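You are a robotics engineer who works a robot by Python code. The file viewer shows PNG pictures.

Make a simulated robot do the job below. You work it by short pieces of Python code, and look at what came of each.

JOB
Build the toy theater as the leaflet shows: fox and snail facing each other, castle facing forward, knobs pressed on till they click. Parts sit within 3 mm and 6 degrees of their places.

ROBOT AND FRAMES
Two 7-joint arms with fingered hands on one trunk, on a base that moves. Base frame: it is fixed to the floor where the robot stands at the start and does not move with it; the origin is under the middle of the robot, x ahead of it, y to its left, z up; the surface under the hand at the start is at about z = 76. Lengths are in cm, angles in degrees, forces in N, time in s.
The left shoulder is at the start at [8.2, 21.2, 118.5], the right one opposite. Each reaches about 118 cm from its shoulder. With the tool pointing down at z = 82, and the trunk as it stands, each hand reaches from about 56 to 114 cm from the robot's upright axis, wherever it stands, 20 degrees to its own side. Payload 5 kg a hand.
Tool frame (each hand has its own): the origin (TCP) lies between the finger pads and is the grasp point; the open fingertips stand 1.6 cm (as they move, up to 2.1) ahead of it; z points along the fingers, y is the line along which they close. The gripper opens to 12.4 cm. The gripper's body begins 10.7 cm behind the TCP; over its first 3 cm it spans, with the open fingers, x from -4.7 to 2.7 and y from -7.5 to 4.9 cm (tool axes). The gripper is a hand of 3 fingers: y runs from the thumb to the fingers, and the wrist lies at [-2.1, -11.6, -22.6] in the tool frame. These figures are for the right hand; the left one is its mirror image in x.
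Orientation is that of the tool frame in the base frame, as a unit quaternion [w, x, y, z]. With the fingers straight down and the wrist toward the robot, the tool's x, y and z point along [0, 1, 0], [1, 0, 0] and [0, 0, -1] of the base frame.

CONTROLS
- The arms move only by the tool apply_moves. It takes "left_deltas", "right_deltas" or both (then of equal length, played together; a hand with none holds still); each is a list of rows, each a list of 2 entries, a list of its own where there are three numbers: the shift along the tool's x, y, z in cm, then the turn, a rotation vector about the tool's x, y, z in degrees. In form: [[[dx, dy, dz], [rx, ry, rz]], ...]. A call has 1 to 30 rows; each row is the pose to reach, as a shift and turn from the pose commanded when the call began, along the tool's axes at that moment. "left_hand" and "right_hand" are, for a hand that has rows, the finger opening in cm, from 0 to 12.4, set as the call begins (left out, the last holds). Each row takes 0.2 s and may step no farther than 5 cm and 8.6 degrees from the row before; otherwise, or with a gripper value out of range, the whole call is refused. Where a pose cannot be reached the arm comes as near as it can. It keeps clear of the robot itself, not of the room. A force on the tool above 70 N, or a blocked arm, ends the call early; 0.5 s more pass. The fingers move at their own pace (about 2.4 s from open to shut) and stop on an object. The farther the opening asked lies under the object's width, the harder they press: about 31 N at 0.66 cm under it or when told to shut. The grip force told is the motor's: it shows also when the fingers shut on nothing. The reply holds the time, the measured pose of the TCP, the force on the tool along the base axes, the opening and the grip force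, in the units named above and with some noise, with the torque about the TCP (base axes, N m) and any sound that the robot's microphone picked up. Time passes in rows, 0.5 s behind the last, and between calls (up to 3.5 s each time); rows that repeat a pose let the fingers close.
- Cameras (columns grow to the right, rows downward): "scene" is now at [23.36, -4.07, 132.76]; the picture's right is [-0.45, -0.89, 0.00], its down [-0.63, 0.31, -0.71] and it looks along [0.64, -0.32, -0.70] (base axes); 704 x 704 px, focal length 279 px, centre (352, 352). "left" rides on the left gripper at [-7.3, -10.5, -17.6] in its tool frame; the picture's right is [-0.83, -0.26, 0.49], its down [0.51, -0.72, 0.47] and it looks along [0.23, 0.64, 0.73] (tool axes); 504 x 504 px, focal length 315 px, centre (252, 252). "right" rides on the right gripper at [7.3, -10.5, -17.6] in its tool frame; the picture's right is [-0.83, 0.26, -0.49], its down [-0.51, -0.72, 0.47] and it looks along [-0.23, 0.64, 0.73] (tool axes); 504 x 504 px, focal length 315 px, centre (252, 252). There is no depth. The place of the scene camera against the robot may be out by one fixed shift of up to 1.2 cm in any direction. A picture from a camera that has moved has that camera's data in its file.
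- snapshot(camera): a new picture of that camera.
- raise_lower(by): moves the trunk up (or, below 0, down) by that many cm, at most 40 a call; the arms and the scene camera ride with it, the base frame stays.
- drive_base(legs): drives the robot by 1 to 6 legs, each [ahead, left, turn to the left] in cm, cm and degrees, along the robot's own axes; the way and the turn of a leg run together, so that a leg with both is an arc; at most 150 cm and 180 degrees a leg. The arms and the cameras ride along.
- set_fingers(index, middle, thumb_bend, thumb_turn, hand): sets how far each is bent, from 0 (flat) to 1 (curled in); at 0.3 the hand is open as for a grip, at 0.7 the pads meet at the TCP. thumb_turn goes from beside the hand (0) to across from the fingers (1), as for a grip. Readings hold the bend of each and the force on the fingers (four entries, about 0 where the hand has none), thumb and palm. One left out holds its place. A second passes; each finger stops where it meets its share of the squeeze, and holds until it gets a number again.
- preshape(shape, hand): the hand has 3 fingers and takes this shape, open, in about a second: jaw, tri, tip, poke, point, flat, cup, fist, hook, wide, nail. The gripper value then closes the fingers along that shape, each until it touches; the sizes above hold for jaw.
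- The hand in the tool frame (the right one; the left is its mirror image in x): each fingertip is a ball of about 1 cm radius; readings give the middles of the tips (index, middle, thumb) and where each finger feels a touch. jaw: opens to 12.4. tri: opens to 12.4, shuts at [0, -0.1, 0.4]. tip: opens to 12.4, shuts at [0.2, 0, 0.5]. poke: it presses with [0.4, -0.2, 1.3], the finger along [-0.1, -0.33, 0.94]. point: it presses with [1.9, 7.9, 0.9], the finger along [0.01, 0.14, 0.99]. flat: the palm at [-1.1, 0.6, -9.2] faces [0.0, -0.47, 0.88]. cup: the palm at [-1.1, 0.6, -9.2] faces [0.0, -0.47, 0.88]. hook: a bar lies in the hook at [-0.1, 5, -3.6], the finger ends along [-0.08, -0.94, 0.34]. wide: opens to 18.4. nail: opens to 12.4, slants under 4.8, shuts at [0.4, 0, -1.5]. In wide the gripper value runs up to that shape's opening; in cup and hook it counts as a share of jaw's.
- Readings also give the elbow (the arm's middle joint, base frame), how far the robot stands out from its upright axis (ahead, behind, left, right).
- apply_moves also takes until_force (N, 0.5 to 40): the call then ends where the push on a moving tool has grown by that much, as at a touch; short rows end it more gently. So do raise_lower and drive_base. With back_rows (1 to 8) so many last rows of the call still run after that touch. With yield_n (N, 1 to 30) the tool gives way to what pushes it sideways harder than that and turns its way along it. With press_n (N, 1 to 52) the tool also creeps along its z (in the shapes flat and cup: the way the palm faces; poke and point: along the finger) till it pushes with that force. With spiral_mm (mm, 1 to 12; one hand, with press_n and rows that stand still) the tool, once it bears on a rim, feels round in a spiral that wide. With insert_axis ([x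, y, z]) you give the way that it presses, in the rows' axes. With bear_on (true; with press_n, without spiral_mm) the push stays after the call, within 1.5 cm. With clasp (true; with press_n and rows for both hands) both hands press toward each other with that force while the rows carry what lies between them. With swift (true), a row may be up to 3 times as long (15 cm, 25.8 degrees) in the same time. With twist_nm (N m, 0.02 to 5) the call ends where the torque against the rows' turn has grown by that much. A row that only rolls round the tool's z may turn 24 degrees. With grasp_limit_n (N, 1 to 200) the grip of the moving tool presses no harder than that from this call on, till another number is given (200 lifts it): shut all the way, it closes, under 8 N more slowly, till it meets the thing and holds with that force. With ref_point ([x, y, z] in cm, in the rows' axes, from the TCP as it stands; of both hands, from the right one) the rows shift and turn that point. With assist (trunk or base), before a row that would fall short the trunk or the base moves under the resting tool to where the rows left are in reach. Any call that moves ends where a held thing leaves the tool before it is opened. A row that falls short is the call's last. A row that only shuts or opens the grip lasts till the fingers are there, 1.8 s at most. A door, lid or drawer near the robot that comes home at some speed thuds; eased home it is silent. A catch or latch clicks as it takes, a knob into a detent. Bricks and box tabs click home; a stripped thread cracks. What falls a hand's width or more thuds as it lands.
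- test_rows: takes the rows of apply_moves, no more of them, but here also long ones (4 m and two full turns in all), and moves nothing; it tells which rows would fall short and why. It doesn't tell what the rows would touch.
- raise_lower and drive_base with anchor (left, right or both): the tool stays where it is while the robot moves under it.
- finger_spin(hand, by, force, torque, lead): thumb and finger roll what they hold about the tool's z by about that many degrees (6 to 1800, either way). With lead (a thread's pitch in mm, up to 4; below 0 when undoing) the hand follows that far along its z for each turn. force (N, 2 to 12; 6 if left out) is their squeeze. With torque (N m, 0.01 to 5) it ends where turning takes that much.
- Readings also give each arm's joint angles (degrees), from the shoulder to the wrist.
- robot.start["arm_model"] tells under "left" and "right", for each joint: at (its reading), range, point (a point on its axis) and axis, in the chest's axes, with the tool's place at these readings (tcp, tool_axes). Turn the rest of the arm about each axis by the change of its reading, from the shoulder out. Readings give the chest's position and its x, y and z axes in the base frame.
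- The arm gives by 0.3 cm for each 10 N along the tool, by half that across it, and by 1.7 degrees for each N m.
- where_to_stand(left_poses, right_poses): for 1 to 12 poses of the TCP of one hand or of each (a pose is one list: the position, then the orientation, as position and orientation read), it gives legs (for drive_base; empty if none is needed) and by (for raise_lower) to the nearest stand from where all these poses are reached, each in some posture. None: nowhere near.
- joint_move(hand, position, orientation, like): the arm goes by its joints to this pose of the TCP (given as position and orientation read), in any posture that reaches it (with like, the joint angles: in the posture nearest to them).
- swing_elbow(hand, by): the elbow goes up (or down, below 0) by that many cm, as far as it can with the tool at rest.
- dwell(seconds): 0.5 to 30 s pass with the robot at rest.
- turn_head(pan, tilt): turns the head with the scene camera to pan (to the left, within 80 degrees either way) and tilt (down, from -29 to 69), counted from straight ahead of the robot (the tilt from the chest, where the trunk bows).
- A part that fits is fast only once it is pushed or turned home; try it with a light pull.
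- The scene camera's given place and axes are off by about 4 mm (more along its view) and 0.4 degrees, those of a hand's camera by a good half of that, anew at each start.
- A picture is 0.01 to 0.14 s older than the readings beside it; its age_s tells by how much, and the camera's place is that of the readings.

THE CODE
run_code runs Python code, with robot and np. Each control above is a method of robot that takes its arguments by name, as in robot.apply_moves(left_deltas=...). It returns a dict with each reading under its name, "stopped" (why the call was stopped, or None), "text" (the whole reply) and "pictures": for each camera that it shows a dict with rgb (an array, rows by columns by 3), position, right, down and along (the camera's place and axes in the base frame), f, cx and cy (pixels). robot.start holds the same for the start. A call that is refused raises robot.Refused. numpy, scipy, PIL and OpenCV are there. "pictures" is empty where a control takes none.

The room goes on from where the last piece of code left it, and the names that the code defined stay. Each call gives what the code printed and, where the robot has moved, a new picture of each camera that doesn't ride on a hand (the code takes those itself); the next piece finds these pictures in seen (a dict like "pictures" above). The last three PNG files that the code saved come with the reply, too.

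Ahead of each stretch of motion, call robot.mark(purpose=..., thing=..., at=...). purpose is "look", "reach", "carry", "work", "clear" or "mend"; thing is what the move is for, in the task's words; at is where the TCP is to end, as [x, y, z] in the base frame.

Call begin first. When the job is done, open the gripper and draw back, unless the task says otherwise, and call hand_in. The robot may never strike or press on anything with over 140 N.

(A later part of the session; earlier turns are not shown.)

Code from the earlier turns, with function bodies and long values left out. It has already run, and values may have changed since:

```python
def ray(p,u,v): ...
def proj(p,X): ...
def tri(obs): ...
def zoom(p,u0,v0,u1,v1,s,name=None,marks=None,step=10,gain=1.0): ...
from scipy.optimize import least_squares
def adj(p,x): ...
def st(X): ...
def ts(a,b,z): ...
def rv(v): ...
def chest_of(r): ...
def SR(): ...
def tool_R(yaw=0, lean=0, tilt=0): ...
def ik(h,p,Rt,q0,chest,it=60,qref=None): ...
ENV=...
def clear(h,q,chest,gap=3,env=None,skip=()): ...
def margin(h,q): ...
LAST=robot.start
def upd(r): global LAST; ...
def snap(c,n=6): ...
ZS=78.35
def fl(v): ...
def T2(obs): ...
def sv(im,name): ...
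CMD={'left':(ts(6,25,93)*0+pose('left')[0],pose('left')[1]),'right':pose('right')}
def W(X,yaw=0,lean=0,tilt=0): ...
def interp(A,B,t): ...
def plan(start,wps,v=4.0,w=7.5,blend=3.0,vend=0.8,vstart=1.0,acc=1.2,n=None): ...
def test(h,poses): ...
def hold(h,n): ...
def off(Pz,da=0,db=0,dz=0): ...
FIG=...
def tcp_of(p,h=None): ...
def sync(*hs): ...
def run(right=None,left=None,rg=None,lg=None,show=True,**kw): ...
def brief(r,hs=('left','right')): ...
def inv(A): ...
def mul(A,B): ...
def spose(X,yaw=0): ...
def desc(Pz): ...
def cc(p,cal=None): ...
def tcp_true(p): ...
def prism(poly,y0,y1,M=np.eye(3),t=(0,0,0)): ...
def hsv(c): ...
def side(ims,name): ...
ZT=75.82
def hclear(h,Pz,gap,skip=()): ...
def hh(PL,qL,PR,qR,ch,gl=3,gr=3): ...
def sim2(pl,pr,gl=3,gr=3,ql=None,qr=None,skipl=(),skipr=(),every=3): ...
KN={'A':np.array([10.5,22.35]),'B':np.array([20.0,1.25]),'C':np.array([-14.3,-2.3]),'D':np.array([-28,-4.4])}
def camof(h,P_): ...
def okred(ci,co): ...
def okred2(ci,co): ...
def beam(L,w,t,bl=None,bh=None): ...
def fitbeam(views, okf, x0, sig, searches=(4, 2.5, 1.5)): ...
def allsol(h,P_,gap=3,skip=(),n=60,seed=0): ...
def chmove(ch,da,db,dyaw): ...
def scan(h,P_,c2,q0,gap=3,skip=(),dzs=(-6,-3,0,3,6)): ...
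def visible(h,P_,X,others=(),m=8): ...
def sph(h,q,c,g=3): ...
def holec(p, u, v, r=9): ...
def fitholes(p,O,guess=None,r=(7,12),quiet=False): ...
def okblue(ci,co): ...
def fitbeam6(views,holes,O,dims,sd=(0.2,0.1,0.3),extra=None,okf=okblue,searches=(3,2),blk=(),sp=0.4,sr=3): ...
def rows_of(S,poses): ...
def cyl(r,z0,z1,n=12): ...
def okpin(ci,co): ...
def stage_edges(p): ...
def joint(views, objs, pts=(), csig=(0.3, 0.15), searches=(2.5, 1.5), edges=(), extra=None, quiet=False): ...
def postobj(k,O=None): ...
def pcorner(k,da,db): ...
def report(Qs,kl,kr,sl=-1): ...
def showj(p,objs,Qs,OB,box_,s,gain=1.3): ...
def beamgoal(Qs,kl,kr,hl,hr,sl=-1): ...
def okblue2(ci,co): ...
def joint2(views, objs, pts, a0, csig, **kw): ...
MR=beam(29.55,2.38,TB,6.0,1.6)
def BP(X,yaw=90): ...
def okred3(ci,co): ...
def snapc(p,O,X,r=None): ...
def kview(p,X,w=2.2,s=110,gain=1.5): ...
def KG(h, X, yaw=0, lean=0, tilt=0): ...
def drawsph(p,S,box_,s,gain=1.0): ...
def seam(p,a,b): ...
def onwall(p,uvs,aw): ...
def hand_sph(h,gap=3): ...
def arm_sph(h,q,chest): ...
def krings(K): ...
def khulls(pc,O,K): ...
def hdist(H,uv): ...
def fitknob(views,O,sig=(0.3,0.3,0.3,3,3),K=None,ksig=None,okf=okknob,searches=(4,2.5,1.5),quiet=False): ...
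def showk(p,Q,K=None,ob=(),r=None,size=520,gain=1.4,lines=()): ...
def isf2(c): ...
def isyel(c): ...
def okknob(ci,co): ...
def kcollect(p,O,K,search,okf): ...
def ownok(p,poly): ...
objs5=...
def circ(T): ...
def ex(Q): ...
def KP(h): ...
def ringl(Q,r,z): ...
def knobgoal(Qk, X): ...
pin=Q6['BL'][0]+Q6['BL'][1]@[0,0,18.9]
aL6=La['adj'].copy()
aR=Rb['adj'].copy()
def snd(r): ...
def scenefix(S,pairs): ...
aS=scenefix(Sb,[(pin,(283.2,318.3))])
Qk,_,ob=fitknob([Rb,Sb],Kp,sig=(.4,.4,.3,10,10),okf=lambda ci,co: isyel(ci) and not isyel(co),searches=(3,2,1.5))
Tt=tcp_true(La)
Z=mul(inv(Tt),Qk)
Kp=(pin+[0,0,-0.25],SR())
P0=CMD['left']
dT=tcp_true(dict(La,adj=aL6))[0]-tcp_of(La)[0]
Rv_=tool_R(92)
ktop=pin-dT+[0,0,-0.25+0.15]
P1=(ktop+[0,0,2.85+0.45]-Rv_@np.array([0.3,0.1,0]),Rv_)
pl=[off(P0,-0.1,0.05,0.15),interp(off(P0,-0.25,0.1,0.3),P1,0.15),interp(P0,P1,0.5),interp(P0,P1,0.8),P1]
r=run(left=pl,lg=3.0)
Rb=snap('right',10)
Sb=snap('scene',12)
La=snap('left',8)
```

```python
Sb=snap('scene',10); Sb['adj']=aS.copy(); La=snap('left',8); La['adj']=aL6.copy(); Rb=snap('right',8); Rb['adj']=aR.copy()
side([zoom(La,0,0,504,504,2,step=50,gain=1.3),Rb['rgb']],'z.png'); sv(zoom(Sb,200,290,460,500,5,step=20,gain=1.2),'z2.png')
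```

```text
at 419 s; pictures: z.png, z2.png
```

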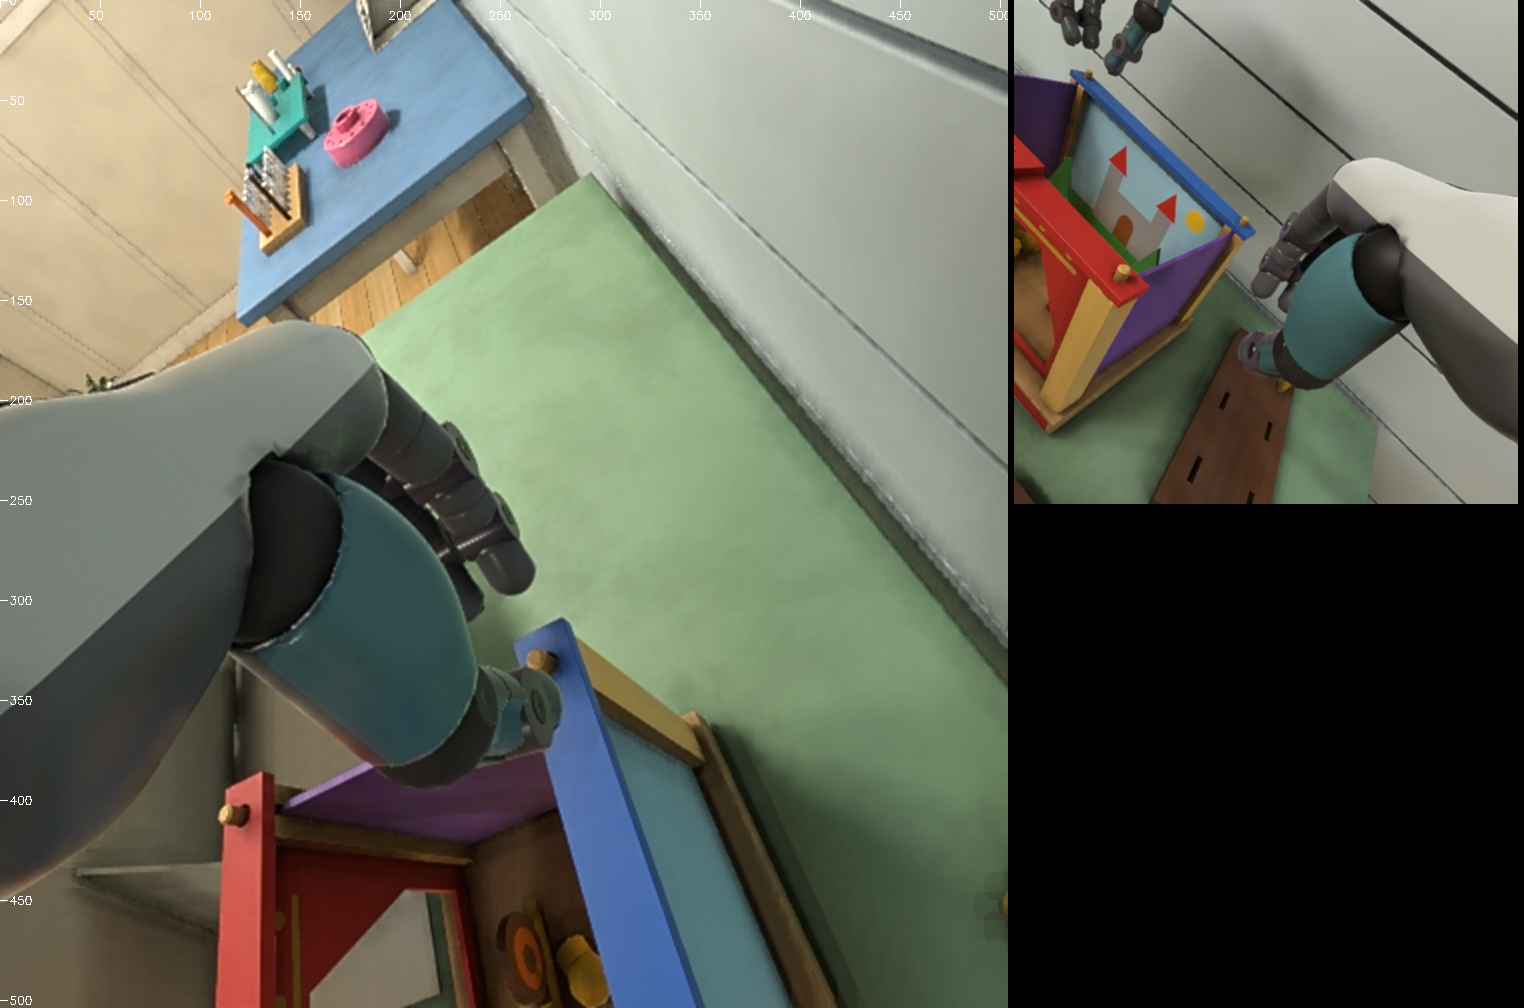

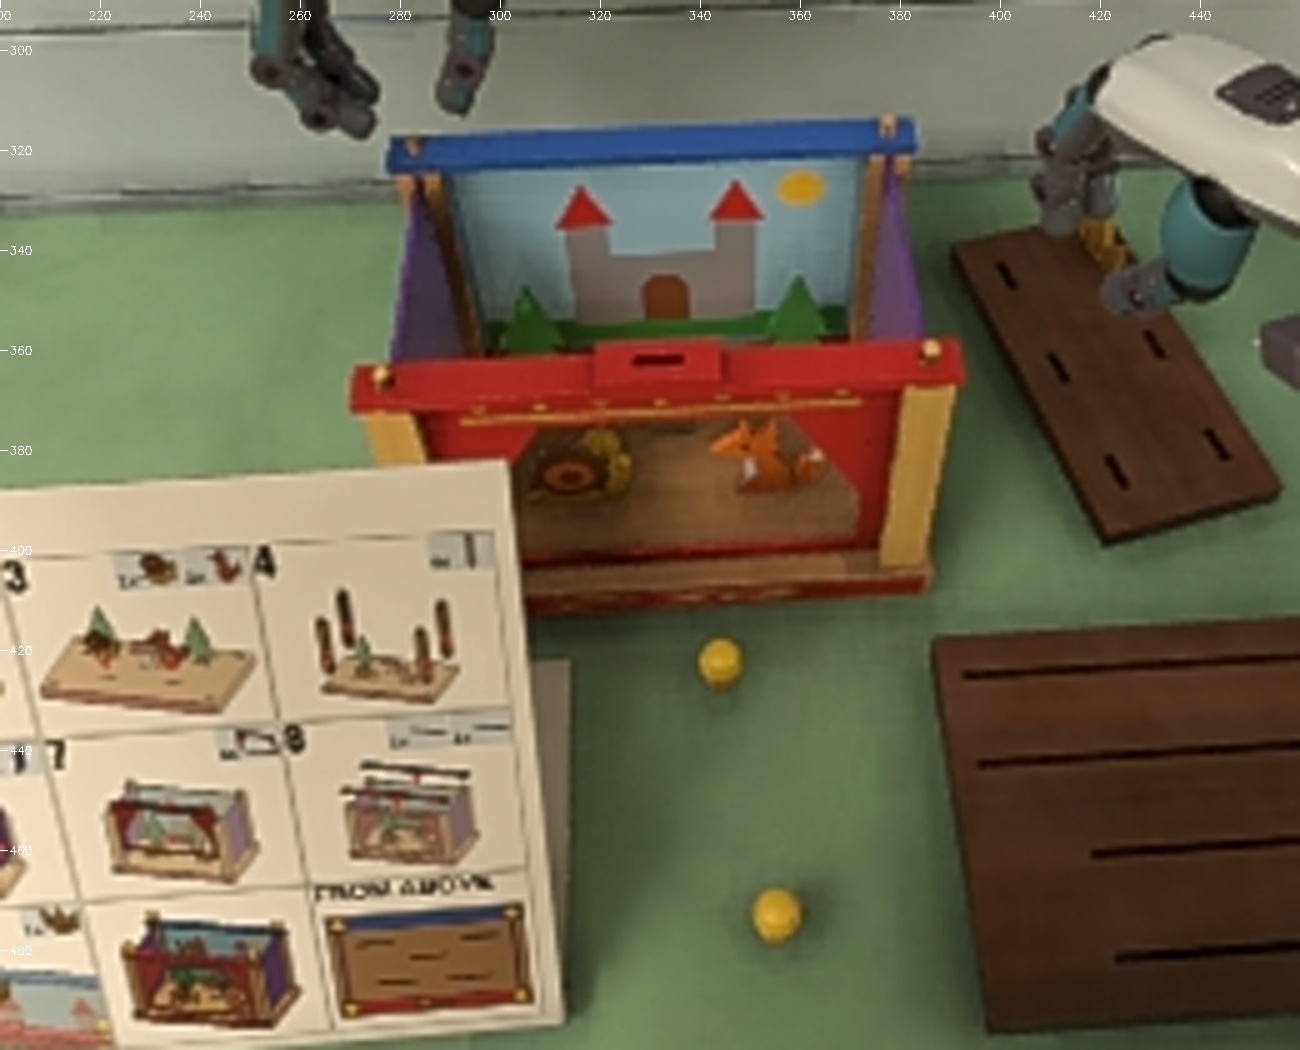

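```python
objs7={k:dict(postobj(k),sig=np.array([.02,.02,.02,.15,.15,1.0])) for k in ('BL','BR','FR','FL')}; objs7['beam']=dict(objs5['beam'],O=spose((8.2,0,95.68),90),sig=np.array([.06,.06,.01,.1,.02,.1])); objs7['red']=dict(m=MR,O=spose((-8.2,0,95.68),90),ok=okred3,sig=np.array([.06,.06,.01,.1,.02,.1]))
Q7,OB=joint2([La,Rb,Sb],objs7,[],[aL6,aR,aS],(0.2,0.15))
side([zoom(La,240,430,330,504,10,gain=2.0),zoom(Sb,298,368,334,398,18,step=5,gain=1.8)],'z.png')
sv(zoom(Rb,0,215,50,275,12,gain=1.8),'z2.png')
print(T2([(La,291,491),(Sb,321.5,379)]))
print(FIG.keys() if isinstance(FIG,dict) else FIG)
```

```text
edges [('l', 'BL', 21), ('l', 'FL', 2), ('l', 'beam', 22), ('l', 'red', 32), ('r', 'BL', 4), ('r', 'BR', 21), ('r', 'FR', 53), ('r', 'beam', 67), ('r', 'red', 86), ('s', 'BL', 1), ('s', 'BR', 1), ('s', 'FR', 20), ('s', 'FL', 3), ('s', 'beam', 6), ('s', 'red', 55)]
pts 
left adj [-0.08 -0.04  0.02] [ 0.04 -0.02  0.11]
right adj [ 0.08  0.01 -0.1 ] [-0.1  -0.05  0.02]
scene adj [-0.03 -0.13 -0.24] [-0.2   0.1   0.17]
(array([-1.07,  4.04, 80.23]), np.float64(1.8))
dict_keys(['mush', 'tree', 'tab', 'snail', 'fox'])
at 419 s; pictures: z.png, z2.png
```

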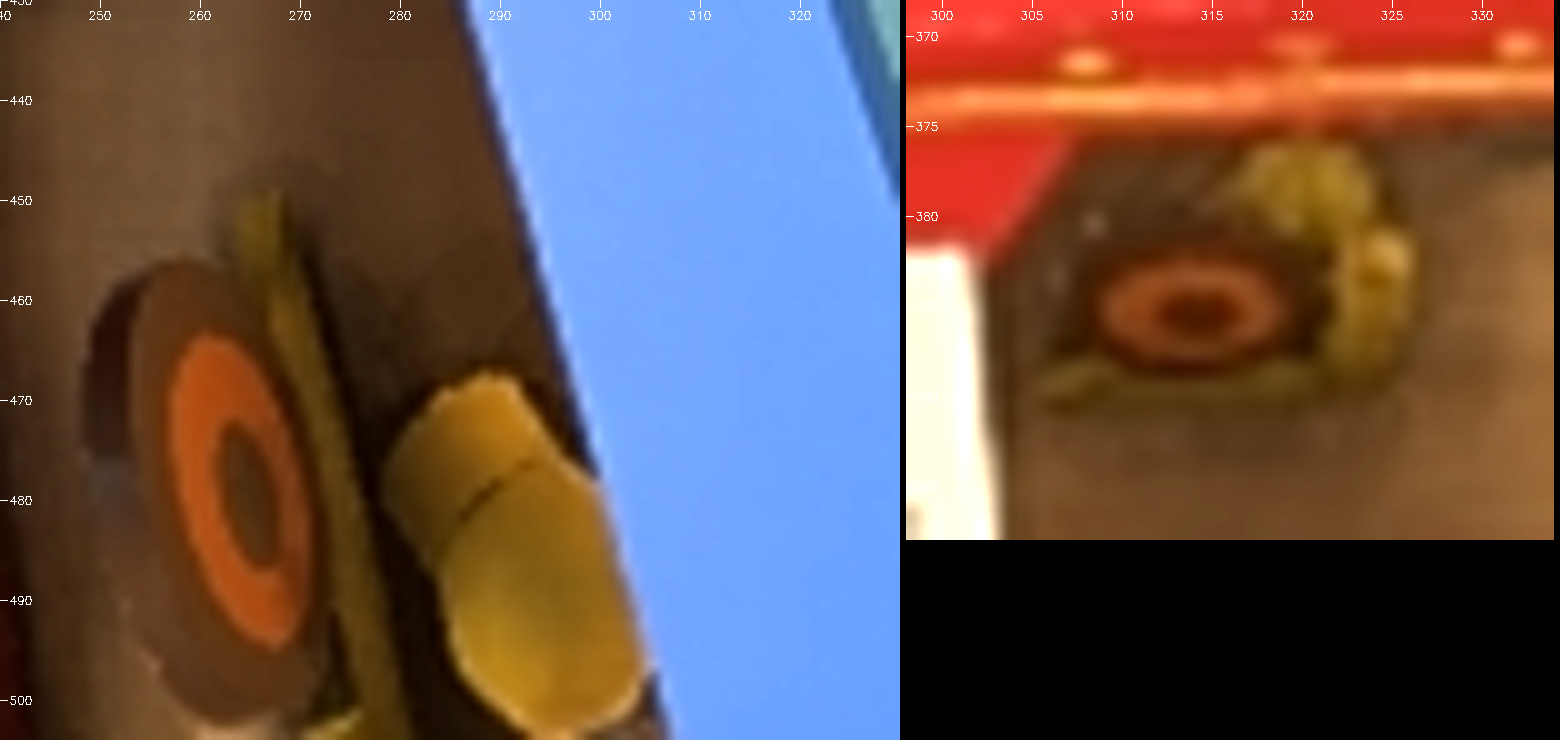

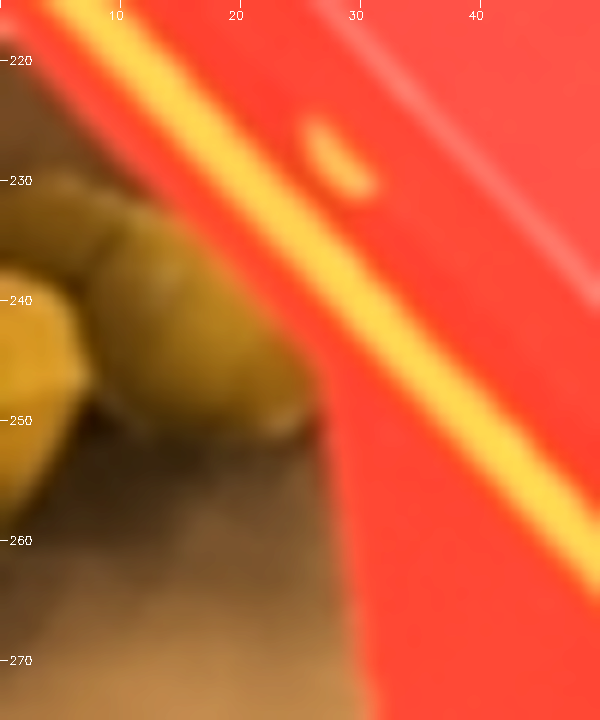

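```python
def figmodel(nm): return [prism(Pl,-0.275,0.275) for Pl in FIG[nm]+FIG['tab']]
def lying(c,az,zf,el=9.5):
    # ridge centre over (a,b), head pointing along azimuth az (stage frame)
    z=SR()@np.array([np.cos(np.radians(az))*np.cos(np.radians(el)),np.sin(np.radians(az))*np.cos(np.radians(el)),np.sin(np.radians(el))]); x=np.cross([0,0,1],z); x/=np.linalg.norm(x); Rm=np.stack([x,np.cross(z,x),z],1)
    return (ts(c[0],c[1],zf+1.15)-z*1.7,Rm)
def okk2(ci,co):
    ho,so_,vo=hsv(co); return isyel(ci) and not (34<ho<60 and so_>0.6 and vo>0.2) and not (ho<10 or ho>350) and not (200<ho<240)
Kl=lying((-1.3,4.0),-80,ZS)
Kl,_,ob=fitknob([La,Rb],Kl,sig=(.5,.1,.5,3,20),okf=okk2,searches=(5,3,2,1.5)); ax=SR().T@Kl[1][:,2]; print('axis',ax,'az',np.degrees(np.arctan2(ax[1],ax[0])),'top',st(Kl[0]+Kl[1]@[0,0,2.85]))
side([showk(La,Kl,ob=ob,size=600,gain=2),showk(Rb,Kl,ob=ob,size=600,gain=1.8),showk(Sb,Kl,r=12,size=500,gain=1.8)],'z.png')
print(FIG['snail'])
```

```text
knob n [[18, 6], [1, 9]] rms 0.36 base [-1.49  5.84 79.69] ridge [-0.81  4.31 79.92] lean(a,b) [ 22.9 -51.9] sd [0.02 0.03 0.02 2.25 1.48] 
axis [ 0.4  -0.91  0.14] az -66.15941092955914 top [-0.35  3.26 80.08]
[array([[-2.75,  0.  ],
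       [ 3.2 ,  0.  ],
       [ 2.  ,  1.05],
       [-1.75,  1.15],
       [-2.1 ,  3.5 ],
       [-2.7 ,  3.9 ],
       [-3.25,  3.35]]), array([[ 2.24,  2.65],
       [ 2.09,  3.4 ],
       [ 1.66,  4.04],
       [ 1.02,  4.47],
       [ 0.27,  4.62],
       [-0.48,  4.47],
       [-1.12,  4.04],
       [-1.55,  3.4 ],
       [-1.7 ,  2.65],
       [-1.55,  1.9 ],
       [-1.12,  1.26],
       [-0.48,  0.83],
       [ 0.27,  0.68],
       [ 1.02,  0.83],
       [ 1.66,  1.26],
       [ 2.09,  1.9 ]])]
at 419 s; pictures: z.png
```

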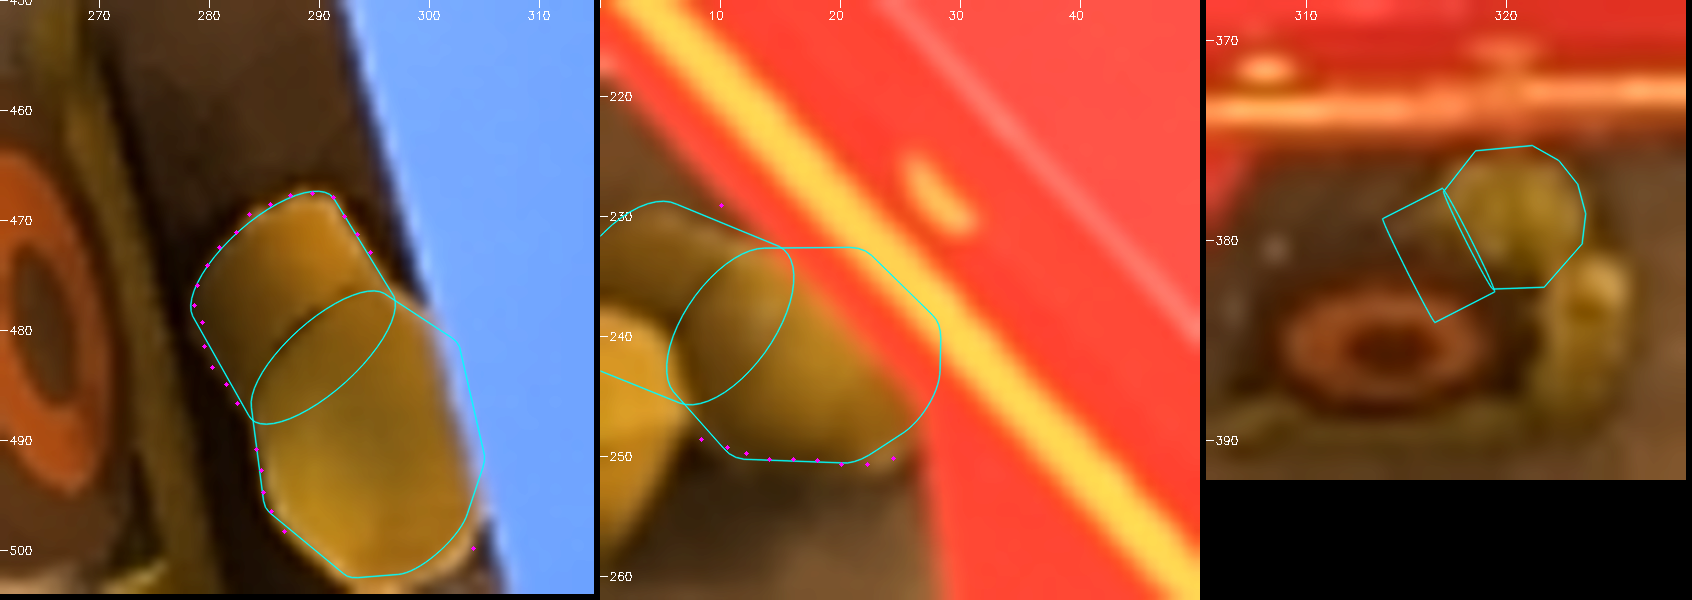

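```python
robot.mark(purpose='mend',thing='knob',at=fl(ts(-0.9,4.5,80.3)))
r=upd(robot.preshape(shape='tip',hand='left')); brief(r,('left',)); print(r['left_bend']); sync('left'); ch=chest_of(LAST)
Rb=snap('right',6); Rb['adj']=aR.copy(); Sb2=snap('scene',8); Sb2['adj']=Sb['adj'].copy(); La=snap('left',4); La['adj']=aL6.copy()
side([zoom(Rb,0,0,170,110,5,step=20),zoom(Sb2,225,250,325,340,7,step=20,gain=1.3)],'z.png'); print(FIG['mush'])
```

```text
t 419.6 stopped: None
  left F [ 0.26 -0.55  0.6 ] T [ 0.   -0.04  0.02] gap 11.13 grip 0.1 [0.1, 0.0, 0.0, 0.1, 0.1, 0.0] tips [[-0.02, 7.01, 0.33], [1.25, -0.45, -5.2], [0.01, -7.08, 0.32]] touch None
     q [112.6, 20.8, -117.7, 84.8, -95.8, 99.9, -26.4] [(2.6, 'blue'), (14.3, 'wall')]
[0.31, 0.91, 0.34, 0.98]
[array([[ 2.7 ,  3.1 ],
       [ 2.61,  3.79],
       [ 2.34,  4.42],
       [ 1.91,  4.97],
       [ 1.35,  5.39],
       [ 0.7 ,  5.66],
       [ 0.  ,  5.75],
       [-0.7 ,  5.66],
       [-1.35,  5.39],
       [-1.91,  4.97],
       [-2.34,  4.43],
       [-2.61,  3.79],
       [-2.7 ,  3.1 ],
       [ 2.7 ,  3.1 ]]), array([[-0.9 ,  3.1 ],
       [-1.55,  0.  ],
       [ 1.55,  0.  ],
       [ 0.9 ,  3.1 ]])]
at 427 s; pictures: scene, z.png
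```

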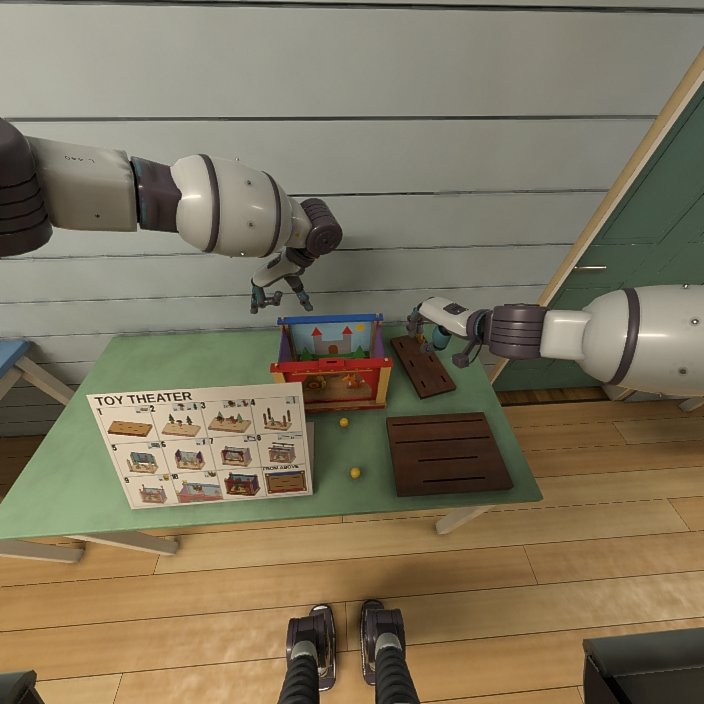

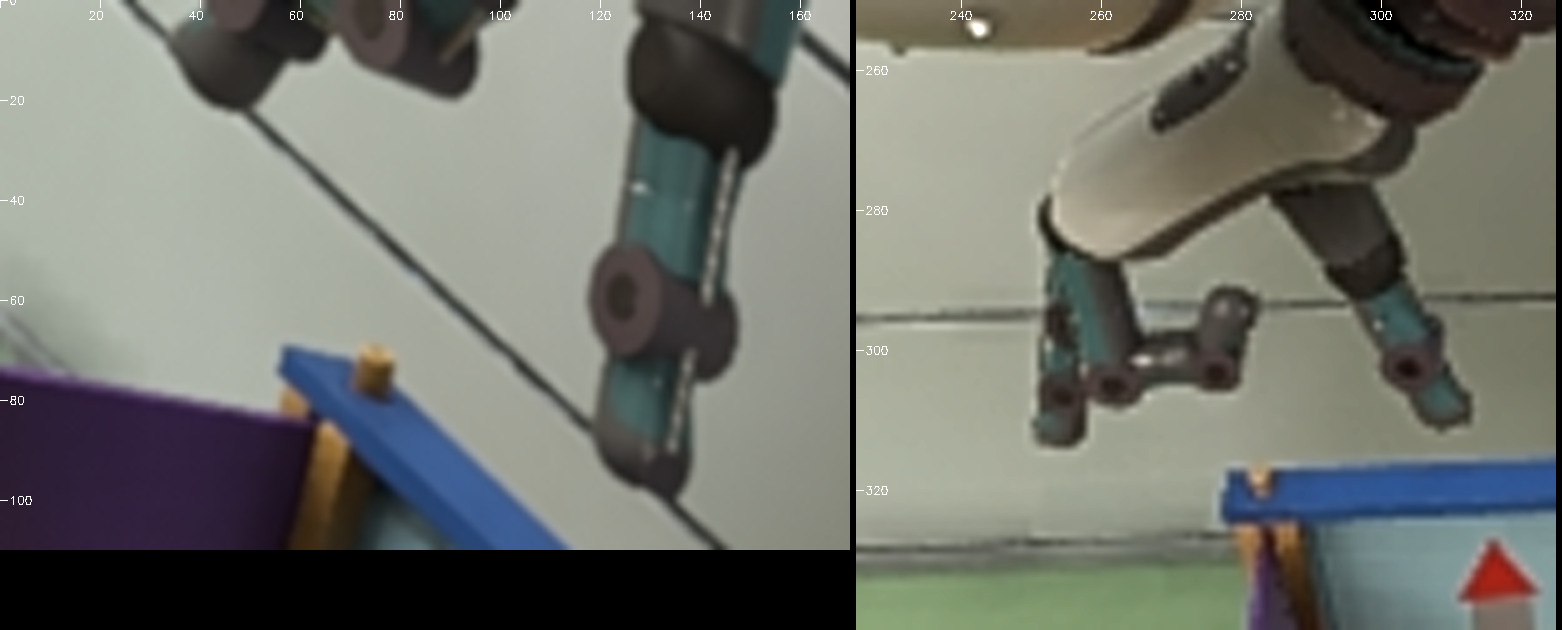

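```python
Tt=tcp_true(La)
def intool(obs):
    X,e=tri([(cc(p),u,v) for p,u,v in obs]); return (Tt[1].T@(X-Tt[0])).round(2),np.round(np.abs(e).max(),1)
def onx(p,u,v,x):
    pc=cc(p); o=Tt[1].T@(pc['position']-Tt[0]); d=Tt[1].T@ray(pc,u,v); return (o+d*(x-o[0])/d[0]).round(2)
print('thumb IP disc',intool([(Rb,124,59.5),(Sb2,304,302.6)])); print('middle DIP disc',intool([(Rb,73.5,6),(Sb2,276.6,303)]))
for x in (2.0,2.4): print(x,'PIP',onx(Sb2,261.6,305,x),'DIP',onx(Sb2,276.6,303,x))
print('palm corner',onx(Sb2,262,286.5,2.5),'index DIP',onx(Sb2,254.6,306.5,0.9))
```

```text
thumb IP disc (array([ 1.36, -6.46, -2.24]), np.float64(0.1))
middle DIP disc (array([ 2.63,  0.24, -3.53]), np.float64(1.1))
2.0 PIP [ 2.    4.16 -2.81] DIP [ 2.    0.33 -3.16]
2.4 PIP [ 2.4   4.04 -3.13] DIP [ 2.4   0.24 -3.48]
palm corner [ 2.5   2.6  -8.75] index DIP [ 0.9   6.36 -1.56]
at 427 s; pictures: none, as the robot has not moved
```

```python
ch=chest_of(LAST); qL=np.array(LAST['left_joint angles'],float); qR=np.array(LAST['right_joint angles'],float)
ENV.pop('kA',None)
def follow(h,q,A,B,n=8):
    for t in np.linspace(0,1,n)[1:]: q,e=ik(h,*interp(A,B,t),q,ch)
    return q,e
PRET=W((-0.9,4.5,80.2),98,6,10); print('retrieval wrist',SR().T@(PRET[1]@[-2.1,-11.6,-22.6]),'cam',st(camof('right',PRET)['position']))
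qret,e=follow('right',qR,CMD['right'],off(PRET,0,0,21)); qret2,e=follow('right',qret,off(PRET,0,0,21),PRET); print(np.round(qret),np.round(qret2),e)
for yaw in (-20,0,20,40):
    for nm,X in (('C',(*KN['C'],ZT+2.1)),('D',(*KN['D'],ZT+2.1)),('FR',(-8.2,-13.2,99)),('BR',(8.2,-13.2,99)),('FL',(-8.2,13.2,99))):
        P_=KG('right',X,yaw); q,e=follow('right',qR,CMD['right'],P_); print(yaw,nm,np.round(q),round(e,1),clear('right',q,ch,4,skip=('table','kC','kD','pFR','pBR','pFL','redb','blue','pros','sky','wL','wR') if nm not in 'CD' else ('table','kC','kD')))
qBR,_=follow('right',qR,CMD['right'],KG('right',(8.2,-13.2,99),15)); qFR,_=follow('right',qR,CMD['right'],KG('right',(-8.2,-13.2,99),0))
XT=np.array([ts(a,-13.2,z) for a in (8.2,-8.2) for z in (96.5,100.5)]); res=[]
for a in (-4,0,4,8,12):
  for b in (12,16,20,24):
    for z in (101,104):
      for yaw in (-20,-35,-50,-65):
        for tilt in (-10,-25,-40):
          for lean in (0,-15):
            P_=W((a,b,z),yaw,lean,tilt)
            o,uv=visible('left',P_,XT,m=20)
            if not o.all() or hclear('left',P_,3)[0]<2.5: continue
            q,e=follow('left',qL,CMD['left'],P_,12)
            if e>0.05 or margin('left',q)<6 or abs(q[5])<12: continue
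            d=min(hh(None,q,None,x,ch) for x in (qret,qret2,qBR,qFR)); c=min(clear('left',q,ch,3))
            if d>3.5 and c[0]>2.5: res.append((round(np.linalg.norm(camof('left',P_)['position']-ts(0,-13.2,98))),(a,b,z,yaw,lean,tilt),st(camof('left',P_)['position']).round(0),uv[[0,2]].round().ravel(),np.round(q),c,d))
for r_ in sorted(res,key=lambda r:r[0])[:15]: print(*r_)
```

```text
retrieval wrist [ 5.62 -6.78 23.92] cam [ -5.11  -3.43 100.  ]
[ 114.   23. -116.   89.  126.  -51.  -48.] [  97.   18. -120.   77.  122.  -43.  -56.] 0.0005640685263545106
-20 C [  75.   30. -106.  117.   20.  -94.  118.] 0.0 [(-0.9, 'leaflet'), (3.8, 'leaflet')]
-20 D [  66.   33. -109.  130.   10. -105.  123.] 0.0 [(6.1, 'prack'), (15.0, 'leaflet')]
-20 FR [ 100.   46. -104.  129.   41.  -90.  109.] 0.0 [(8.0, 'redk'), (21.0, 'leaflet')]
-20 BR [ 103.   39. -105.  106.   47.  -77.   97.] 0.0 [(8.7, 'tr'), (21.0, 'redk')]
-20 FL [  94.   12.  -96.  111.   45. -104.  117.] 0.0 [(3.8, 'leaflet'), (13.8, 'leaflet')]
0 C [  79.   34. -110.  119.   16.  -79.  104.] 0.0 [(-0.5, 'stage'), (7.1, 'leaflet')]
0 D [  70.   38. -114.  133.    4.  -91.  109.] 0.0 [(6.5, 'lstand'), (17.1, 'leaflet')]
0 FR [ 104.   51. -109.  131.   39.  -74.   92.] 0.0 [(8.3, 'redk'), (23.8, 'leaflet')]
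0 BR [ 107.   42. -110.  107.   48.  -61.   80.] 0.0 [(8.9, 'tr'), (22.5, 'redk')]
0 FL [  98.   17. -101.  115.   43.  -89.  103.] 0.0 [(3.5, 'leaflet'), (14.5, 'leaflet')]
20 C [  83.   38. -114.  120.   14.  -62.   90.] 0.0 [(-0.7, 'stage'), (10.1, 'leaflet')]
20 D [  74.   42. -118.  133.    1.  -74.   94.] 0.0 [(5.6, 'lstand'), (18.5, 'prack')]
20 FR [ 109.   55. -114.  129.   42.  -56.   73.] 0.0 [(7.3, 'redk'), (26.4, 'redk')]
20 BR [ 112.   44. -117.  105.   56.  -43.   60.] 0.0 [(9.2, 'tr'), (23.2, 'wall')]
20 FL [ 102.   21. -105.  117.   43.  -72.   88.] 0.0 [(3.6, 'leaflet'), (14.3, 'leaflet')]
40 C [  88.   40. -119.  118.   17.  -45.   74.] 0.0 [(-0.4, 'stage'), (8.3, 'pFR')]
40 D [  79.   46. -121.  132.    3.  -57.   79.] 0.0 [(4.7, 'lstand'), (17.7, 'prack')]
40 FR [ 116.   55. -123.  126.   52.  -38.   49.] 0.0 [(6.3, 'redk'), (27.5, 'redk')]
40 BR [ 121.   40. -131.  101.   79.  -24.   29.] 0.0 [(9.6, 'tr'), (20.6, 'wall')]
40 FL [ 107.   24. -110.  116.   47.  -54.   71.] 0.0 [(4.1, 'leaflet'), (14.3, 'leaflet')]
50 (4, 20, 101, -65, 0, -40) [-11.  34. 108.] [343. 221. 457. 167.] [ 112.   59. -133.   96. -146.  -35. -136.] (5.3, 'pBL') 5.9
50 (4, 20, 104, -65, 0, -40) [-11.  34. 111.] [353. 237. 468. 188.] [ 118.   59. -136.   98. -145.  -34. -134.] (7.8, 'pBL') 5.8
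51 (-4, 20, 104, -50, -15, -40) [-21.  31. 112.] [357. 251. 473. 244.] [  90.   75. -103.  115. -153.  -14. -120.] (5.0, 'leaflet') 5.7
51 (0, 20, 101, -65, 0, -40) [-15.  34. 108.] [322. 231. 424. 183.] [ 106.   65. -123.  102. -156.  -30. -131.] (3.7, 'leaflet') 5.1
51 (0, 20, 101, -65, -15, -40) [-13.  35. 109.] [320. 243. 429. 224.] [ 107.   63. -125.   98. -157.  -36. -114.] (6.1, 'leaflet') 5.5
51 (0, 20, 104, -65, 0, -40) [-15.  34. 111.] [331. 246. 435. 202.] [ 113.   65. -128.  104. -155.  -30. -129.] (6.6, 'leaflet') 4.7
53 (-4, 24, 101, -50, 0, -40) [-22.  34. 108.] [362. 203. 469. 158.] [  78.   78.  -93.  114. -153.  -13. -138.] (3.0, 'leaflet') 9.6
55 (-4, 24, 104, -50, -15, -40) [-21.  35. 112.] [368. 243. 480. 234.] [ 116.   75. -133.  112. -140.  -22. -130.] (5.2, 'leaflet') 9.6
55 (0, 24, 101, -65, 0, -40) [-15.  38. 108.] [329. 222. 425. 175.] [ 117.   64. -139.  100. -147.  -37. -137.] (3.7, 'leaflet') 9.0
at 427 s; pictures: none, as the robot has not moved
```

```python
sync(); P0=CMD['right']; PD=KG('right',(*KN['D'],ZT+2.2),40); PH=off(PD,0,0,2.4)
pr=plan(P0,[W((-18,-20,98),32,0,-10),W((-26.5,-7,87),40,0,0),PH],v=4.2,blend=[6,5],vend=0.8); print(len(pr))
ql,qr=sim2([CMD['left']],pr,gl=11,gr=3.9,skipl=('blue','pBL'),skipr=('kD','table'),every=2); test('right',pr+[PD])
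```

```text
13
0 L [  8.  13. 101.] [ 113.   21. -118.   85.  -96.  100.  -27.] (3.5, 'sky') R [ -6. -22. 100.] [ 103.   71. -114.  129.   19.  -36.   72.] (6.0, 'pFR') hh 21.9
2 L [  8.  13. 101.] [ 113.   21. -118.   85.  -96.  100.  -27.] (3.5, 'sky') R [-12. -21.  99.] [ 104.   74. -117.  135.   22.  -38.   67.] (3.6, 'pFR') hh 24.0
4 L [  8.  13. 101.] [ 113.   21. -118.   85.  -96.  100.  -27.] (3.5, 'sky') R [-19. -18.  97.] [ 102.   73. -119.  141.   21.  -42.   65.] (4.4, 'pFR') hh 27.0
6 L [  8.  13. 101.] [ 113.   21. -118.   85.  -96.  100.  -27.] (3.5, 'sky') R [-23. -13.  92.] [  96.   64. -120.  142.   16.  -49.   70.] (7.4, 'pFR') hh 29.5
8 L [  8.  13. 101.] [ 113.   21. -118.   85.  -96.  100.  -27.] (3.5, 'sky') R [-26.  -8.  88.] [  90.   54. -120.  140.   13.  -55.   74.] (8.6, 'prack') hh 31.1
10 L [  8.  13. 101.] [ 113.   21. -118.   85.  -96.  100.  -27.] (3.5, 'sky') R [-28.  -5.  83.] [  85.   49. -121.  137.    8.  -57.   76.] (6.3, 'leaflet') hh 32.5
12 L [  8.  13. 101.] [ 113.   21. -118.   85.  -96.  100.  -27.] (3.5, 'sky') R [-28.  -4.  81.] [  82.   47. -121.  135.    5.  -58.   78.] (5.3, 'leaflet') hh 33.6
rows 13 min hh 21.9 L (3.5, 'sky') R (3.6, 'pFR') err 0.0
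test: every row is in reach
at 430 s; pictures: scene
```

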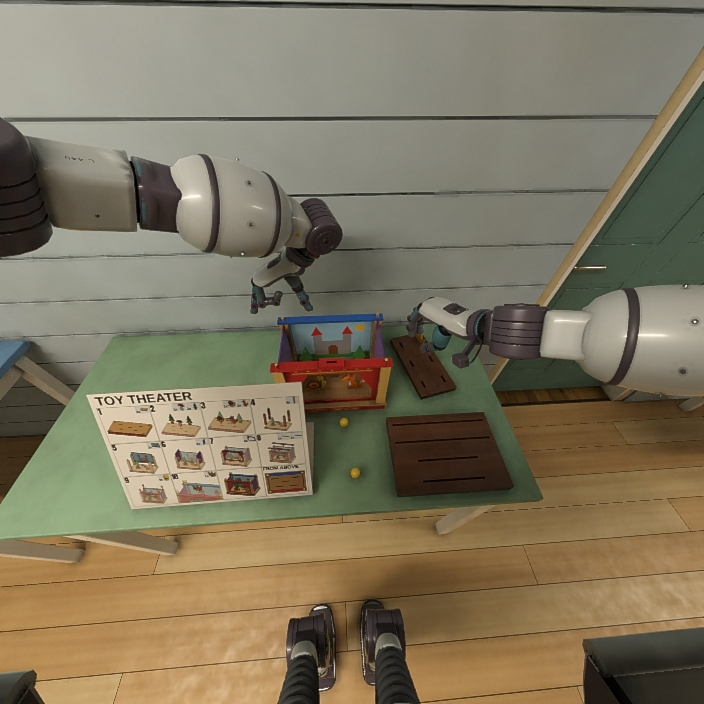

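```python
pr=plan(P0,[W((-17,-22,97),32,0,-10),W((-26,-8,86.5),40,0,0),PH],v=4.2,blend=[6,5],vend=0.8); test('right',pr)
robot.mark(purpose='reach',thing='knob',at=fl(PD[0]))
r=run(right=pr,rg=3.9)
Ra=snap('right',8); Sb2=snap('scene',8); Sb2['adj']=Sb['adj'].copy()
QD,_,ob=fitknob([Ra],spose((*KN['D'],ZT+0.03)),sig=(.4,.4,.03,.1,.1),searches=(6,3,2))
side([Ra['rgb'],showk(Ra,QD,ob=ob),showk(Sb2,QD,r=25)],'z.png')
```

```text
test: every row is in reach
right at [-28.36  -4.35  80.83] err [-0.02  0.01 -0.04] rot [-0.07  0.23  0.02]
t 435.7 stopped: None
  right F [0.6  0.07 0.  ] T [0.02 0.02 0.01] gap 3.75 grip 0.1 [0.0, 0.0, 0.0, 0.1, 0.0, 0.0] tips [[0.94, 2.92, 0.51], [-1.56, 2.86, 0.52], [0.0, -3.0, 0.33]] touch None
     q [80.9, 47.0, -119.6, 135.0, 5.9, -58.0, 76.9] [(1.1, 'kD'), (20.2, 'prack')]
knob n [[15, 27]] rms 0.44 base [-27.86  -4.53  75.86] ridge [-27.86  -4.53  77.56] lean(a,b) [ 0. -0.] sd [0.02 0.01 0.03 0.1  0.1 ]
at 442 s; pictures: scene, z.png
```

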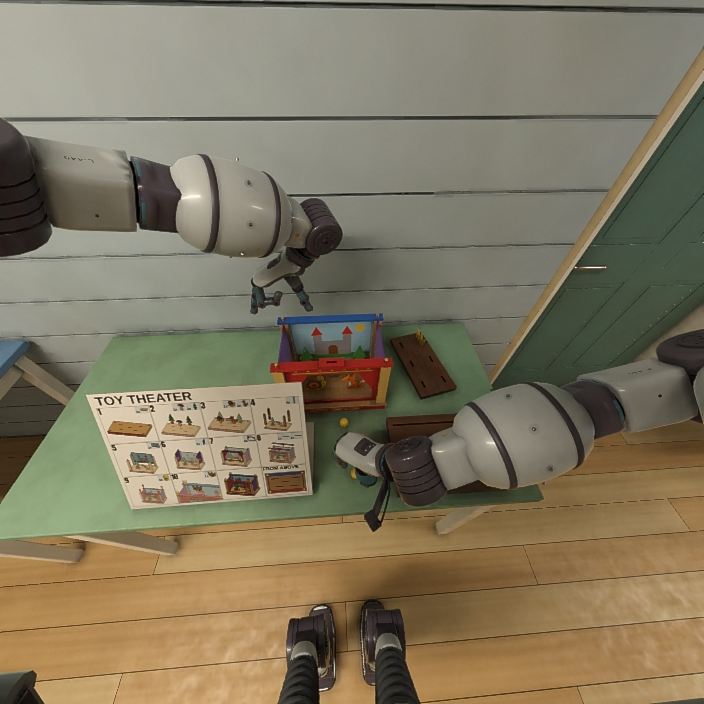

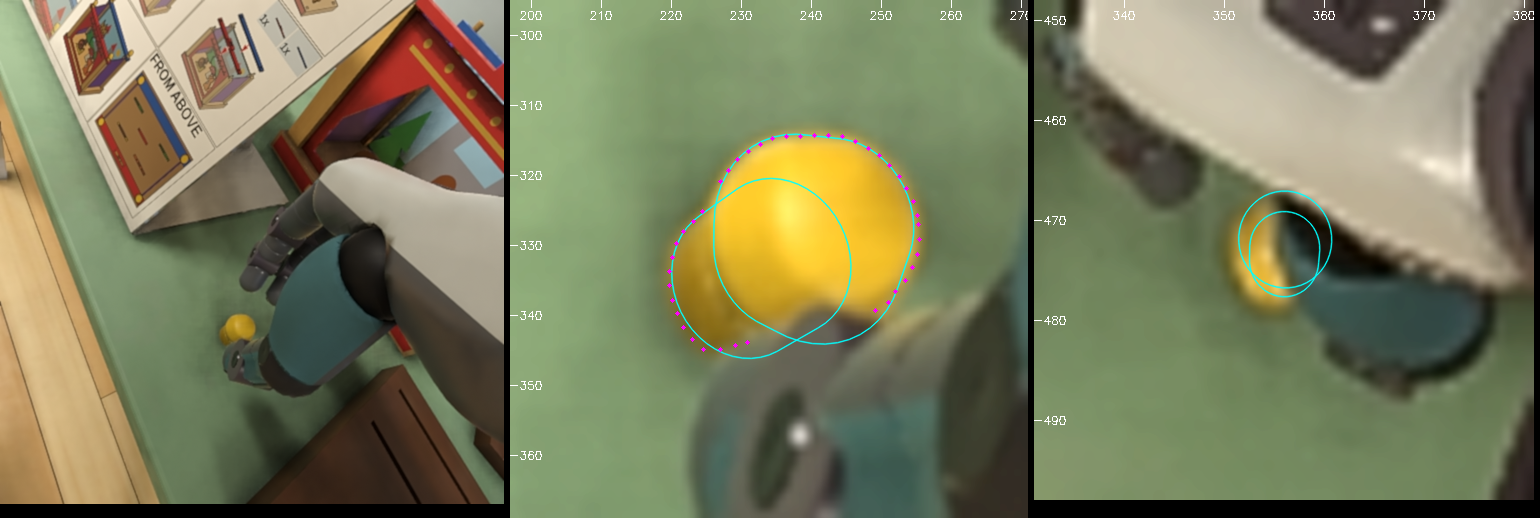

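```python
def KG2(h,base,yaw=0,lean=0,tilt=0,zb=2.2):
    Rm=tool_R(yaw,lean,tilt); return (base+[0,0,zb]-Rm@np.array([0.3 if h=='left' else -0.3,0.27,0.45]),Rm)
CMD['right']=tcp_of(Ra); PD=KG2('right',QD[0],40)
r=run(right=plan(CMD['right'],[off(PD,0,0,1.0),PD],v=0.8,vend=0.22,vstart=0.6,blend=0.5))
Ra=snap('right',8); Q,_,ob=fitknob([Ra],QD,sig=(.3,.3,.03,.1,.1),searches=(3,2)); Z=mul(inv(tcp_of(Ra)),Q); print('base in tool',Z[0])
im0=showk(Ra,Q,ob=ob)
if np.linalg.norm(Z[0][:2]-[-0.3,0.27])<0.25:
    r=run(right=hold('right',4),rg=0,grasp_limit_n=9); print(circ(r['right_touch']) if r.get('right_touch') and all(r['right_touch']) else '')
Rb=snap('right',8); side([im0,showk(Rb,Q,gain=1.6)],'z.png')
```

```text
right at [-28.21  -4.43  78.64] err [0.05 0.04 0.13] rot [-0.01 -0.27  0.16]
t 445.7 stopped: None
  right F [0.36 0.21 1.  ] T [ 0.02 -0.04 -0.02] gap 3.75 grip 0.0 [0.0, 0.1, 0.1, 0.1, 0.0, 0.0] tips [[0.94, 2.92, 0.51], [-1.56, 2.86, 0.52], [0.0, -3.0, 0.33]] touch None
     q [78.9, 46.5, -120.2, 132.6, 2.9, -56.7, 77.8] [(0.5, 'kD'), (17.8, 'prack')]
knob n [[17, 33]] rms 0.35 base [-27.72  -4.42  75.91] ridge [-27.72  -4.42  77.61] lean(a,b) [ 0.1 -0. ] sd [0.02 0.01 0.03 0.1  0.1 ] 
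base in tool [-0.29  0.36  2.74]
right at [-28.22  -4.42  78.7 ] err [-0.02  0.01  0.06] rot [ 0.01 -0.05 -0.  ]
t 452.9 stopped: None
  right F [-0.08  0.16  0.99] T [ 0.01 -0.05  0.  ] gap 1.29 grip 9.3 [5.1, 4.2, 0.0, 0.0, 7.0, 0.0] tips [[0.8, 1.47, 0.52], [-1.45, 1.61, 0.52], [0.03, -1.68, 0.35]] touch [[0.41, 0.98, 0.74], [-1.1, 0.99, 0.64], [-0.17, -0.98, 0.62]]
     q [78.9, 46.5, -120.1, 132.7, 2.9, -56.8, 77.8] [(-0.5, 'kD'), (17.9, 'prack')]
(array([-0.35,  0.14]), np.float64(1.1337364918514148))
at 456 s; pictures: scene, z.png
```

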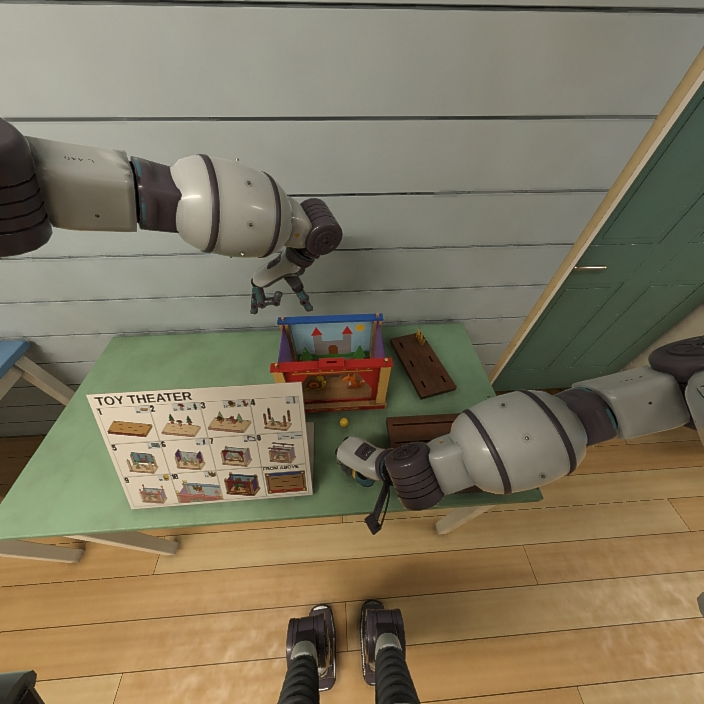

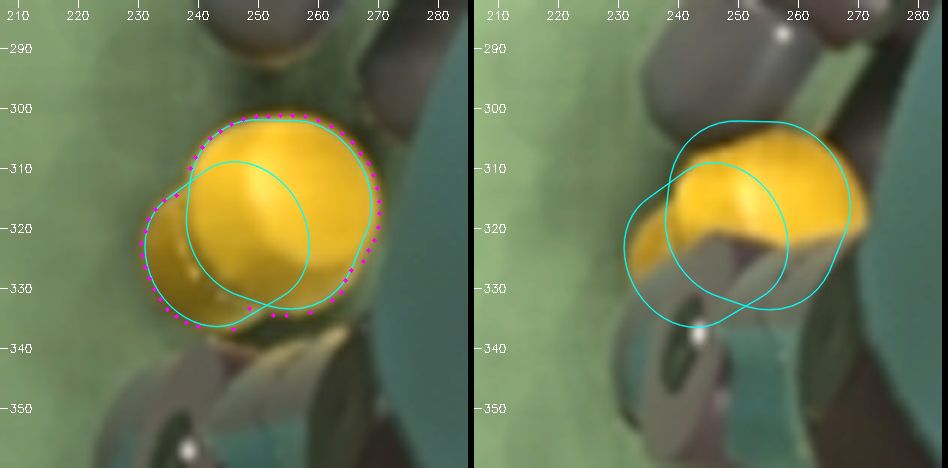

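```python
robot.mark(purpose='carry',thing='knob',at=fl(ts(-8.2,-13.2,99.3)))
r=run(right=[off(CMD['right'],0,0,z) for z in (0.3,0.7,1.0)]); print(circ(r['right_touch']) if r.get('right_touch') and all(r['right_touch']) else '')
Rc=snap('right',8); Sb2=snap('scene',8)
side([zoom(Rb,215,285,285,355,8,gain=1.5),zoom(Rc,215,285,285,355,8,gain=1.5),zoom(Sb2,298,368,334,398,14,step=5,gain=1.8)],'z.png')
```

```text
right at [-28.32  -4.68  79.35] err [-0.09 -0.26 -0.35] rot [-0.08  0.02 -0.17]
t 457.6 stopped: None
  right F [0.9  0.47 0.2 ] T [-0.01  0.01  0.  ] gap 1.03 grip 3.9 [0.0, 2.6, 0.0, 0.1, 2.5, 0.0] tips [[0.97, 1.08, 0.31], [-1.52, 1.57, 0.43], [0.28, -1.4, 0.32]] touch [None, [-1.05, 1.08, 1.32], [-0.19, -0.7, 0.52]]
     q [79.4, 46.9, -119.9, 133.6, 3.7, -57.1, 77.3] [(-0.5, 'kD'), (18.7, 'prack')]
at 464 s; pictures: scene, z.png
```

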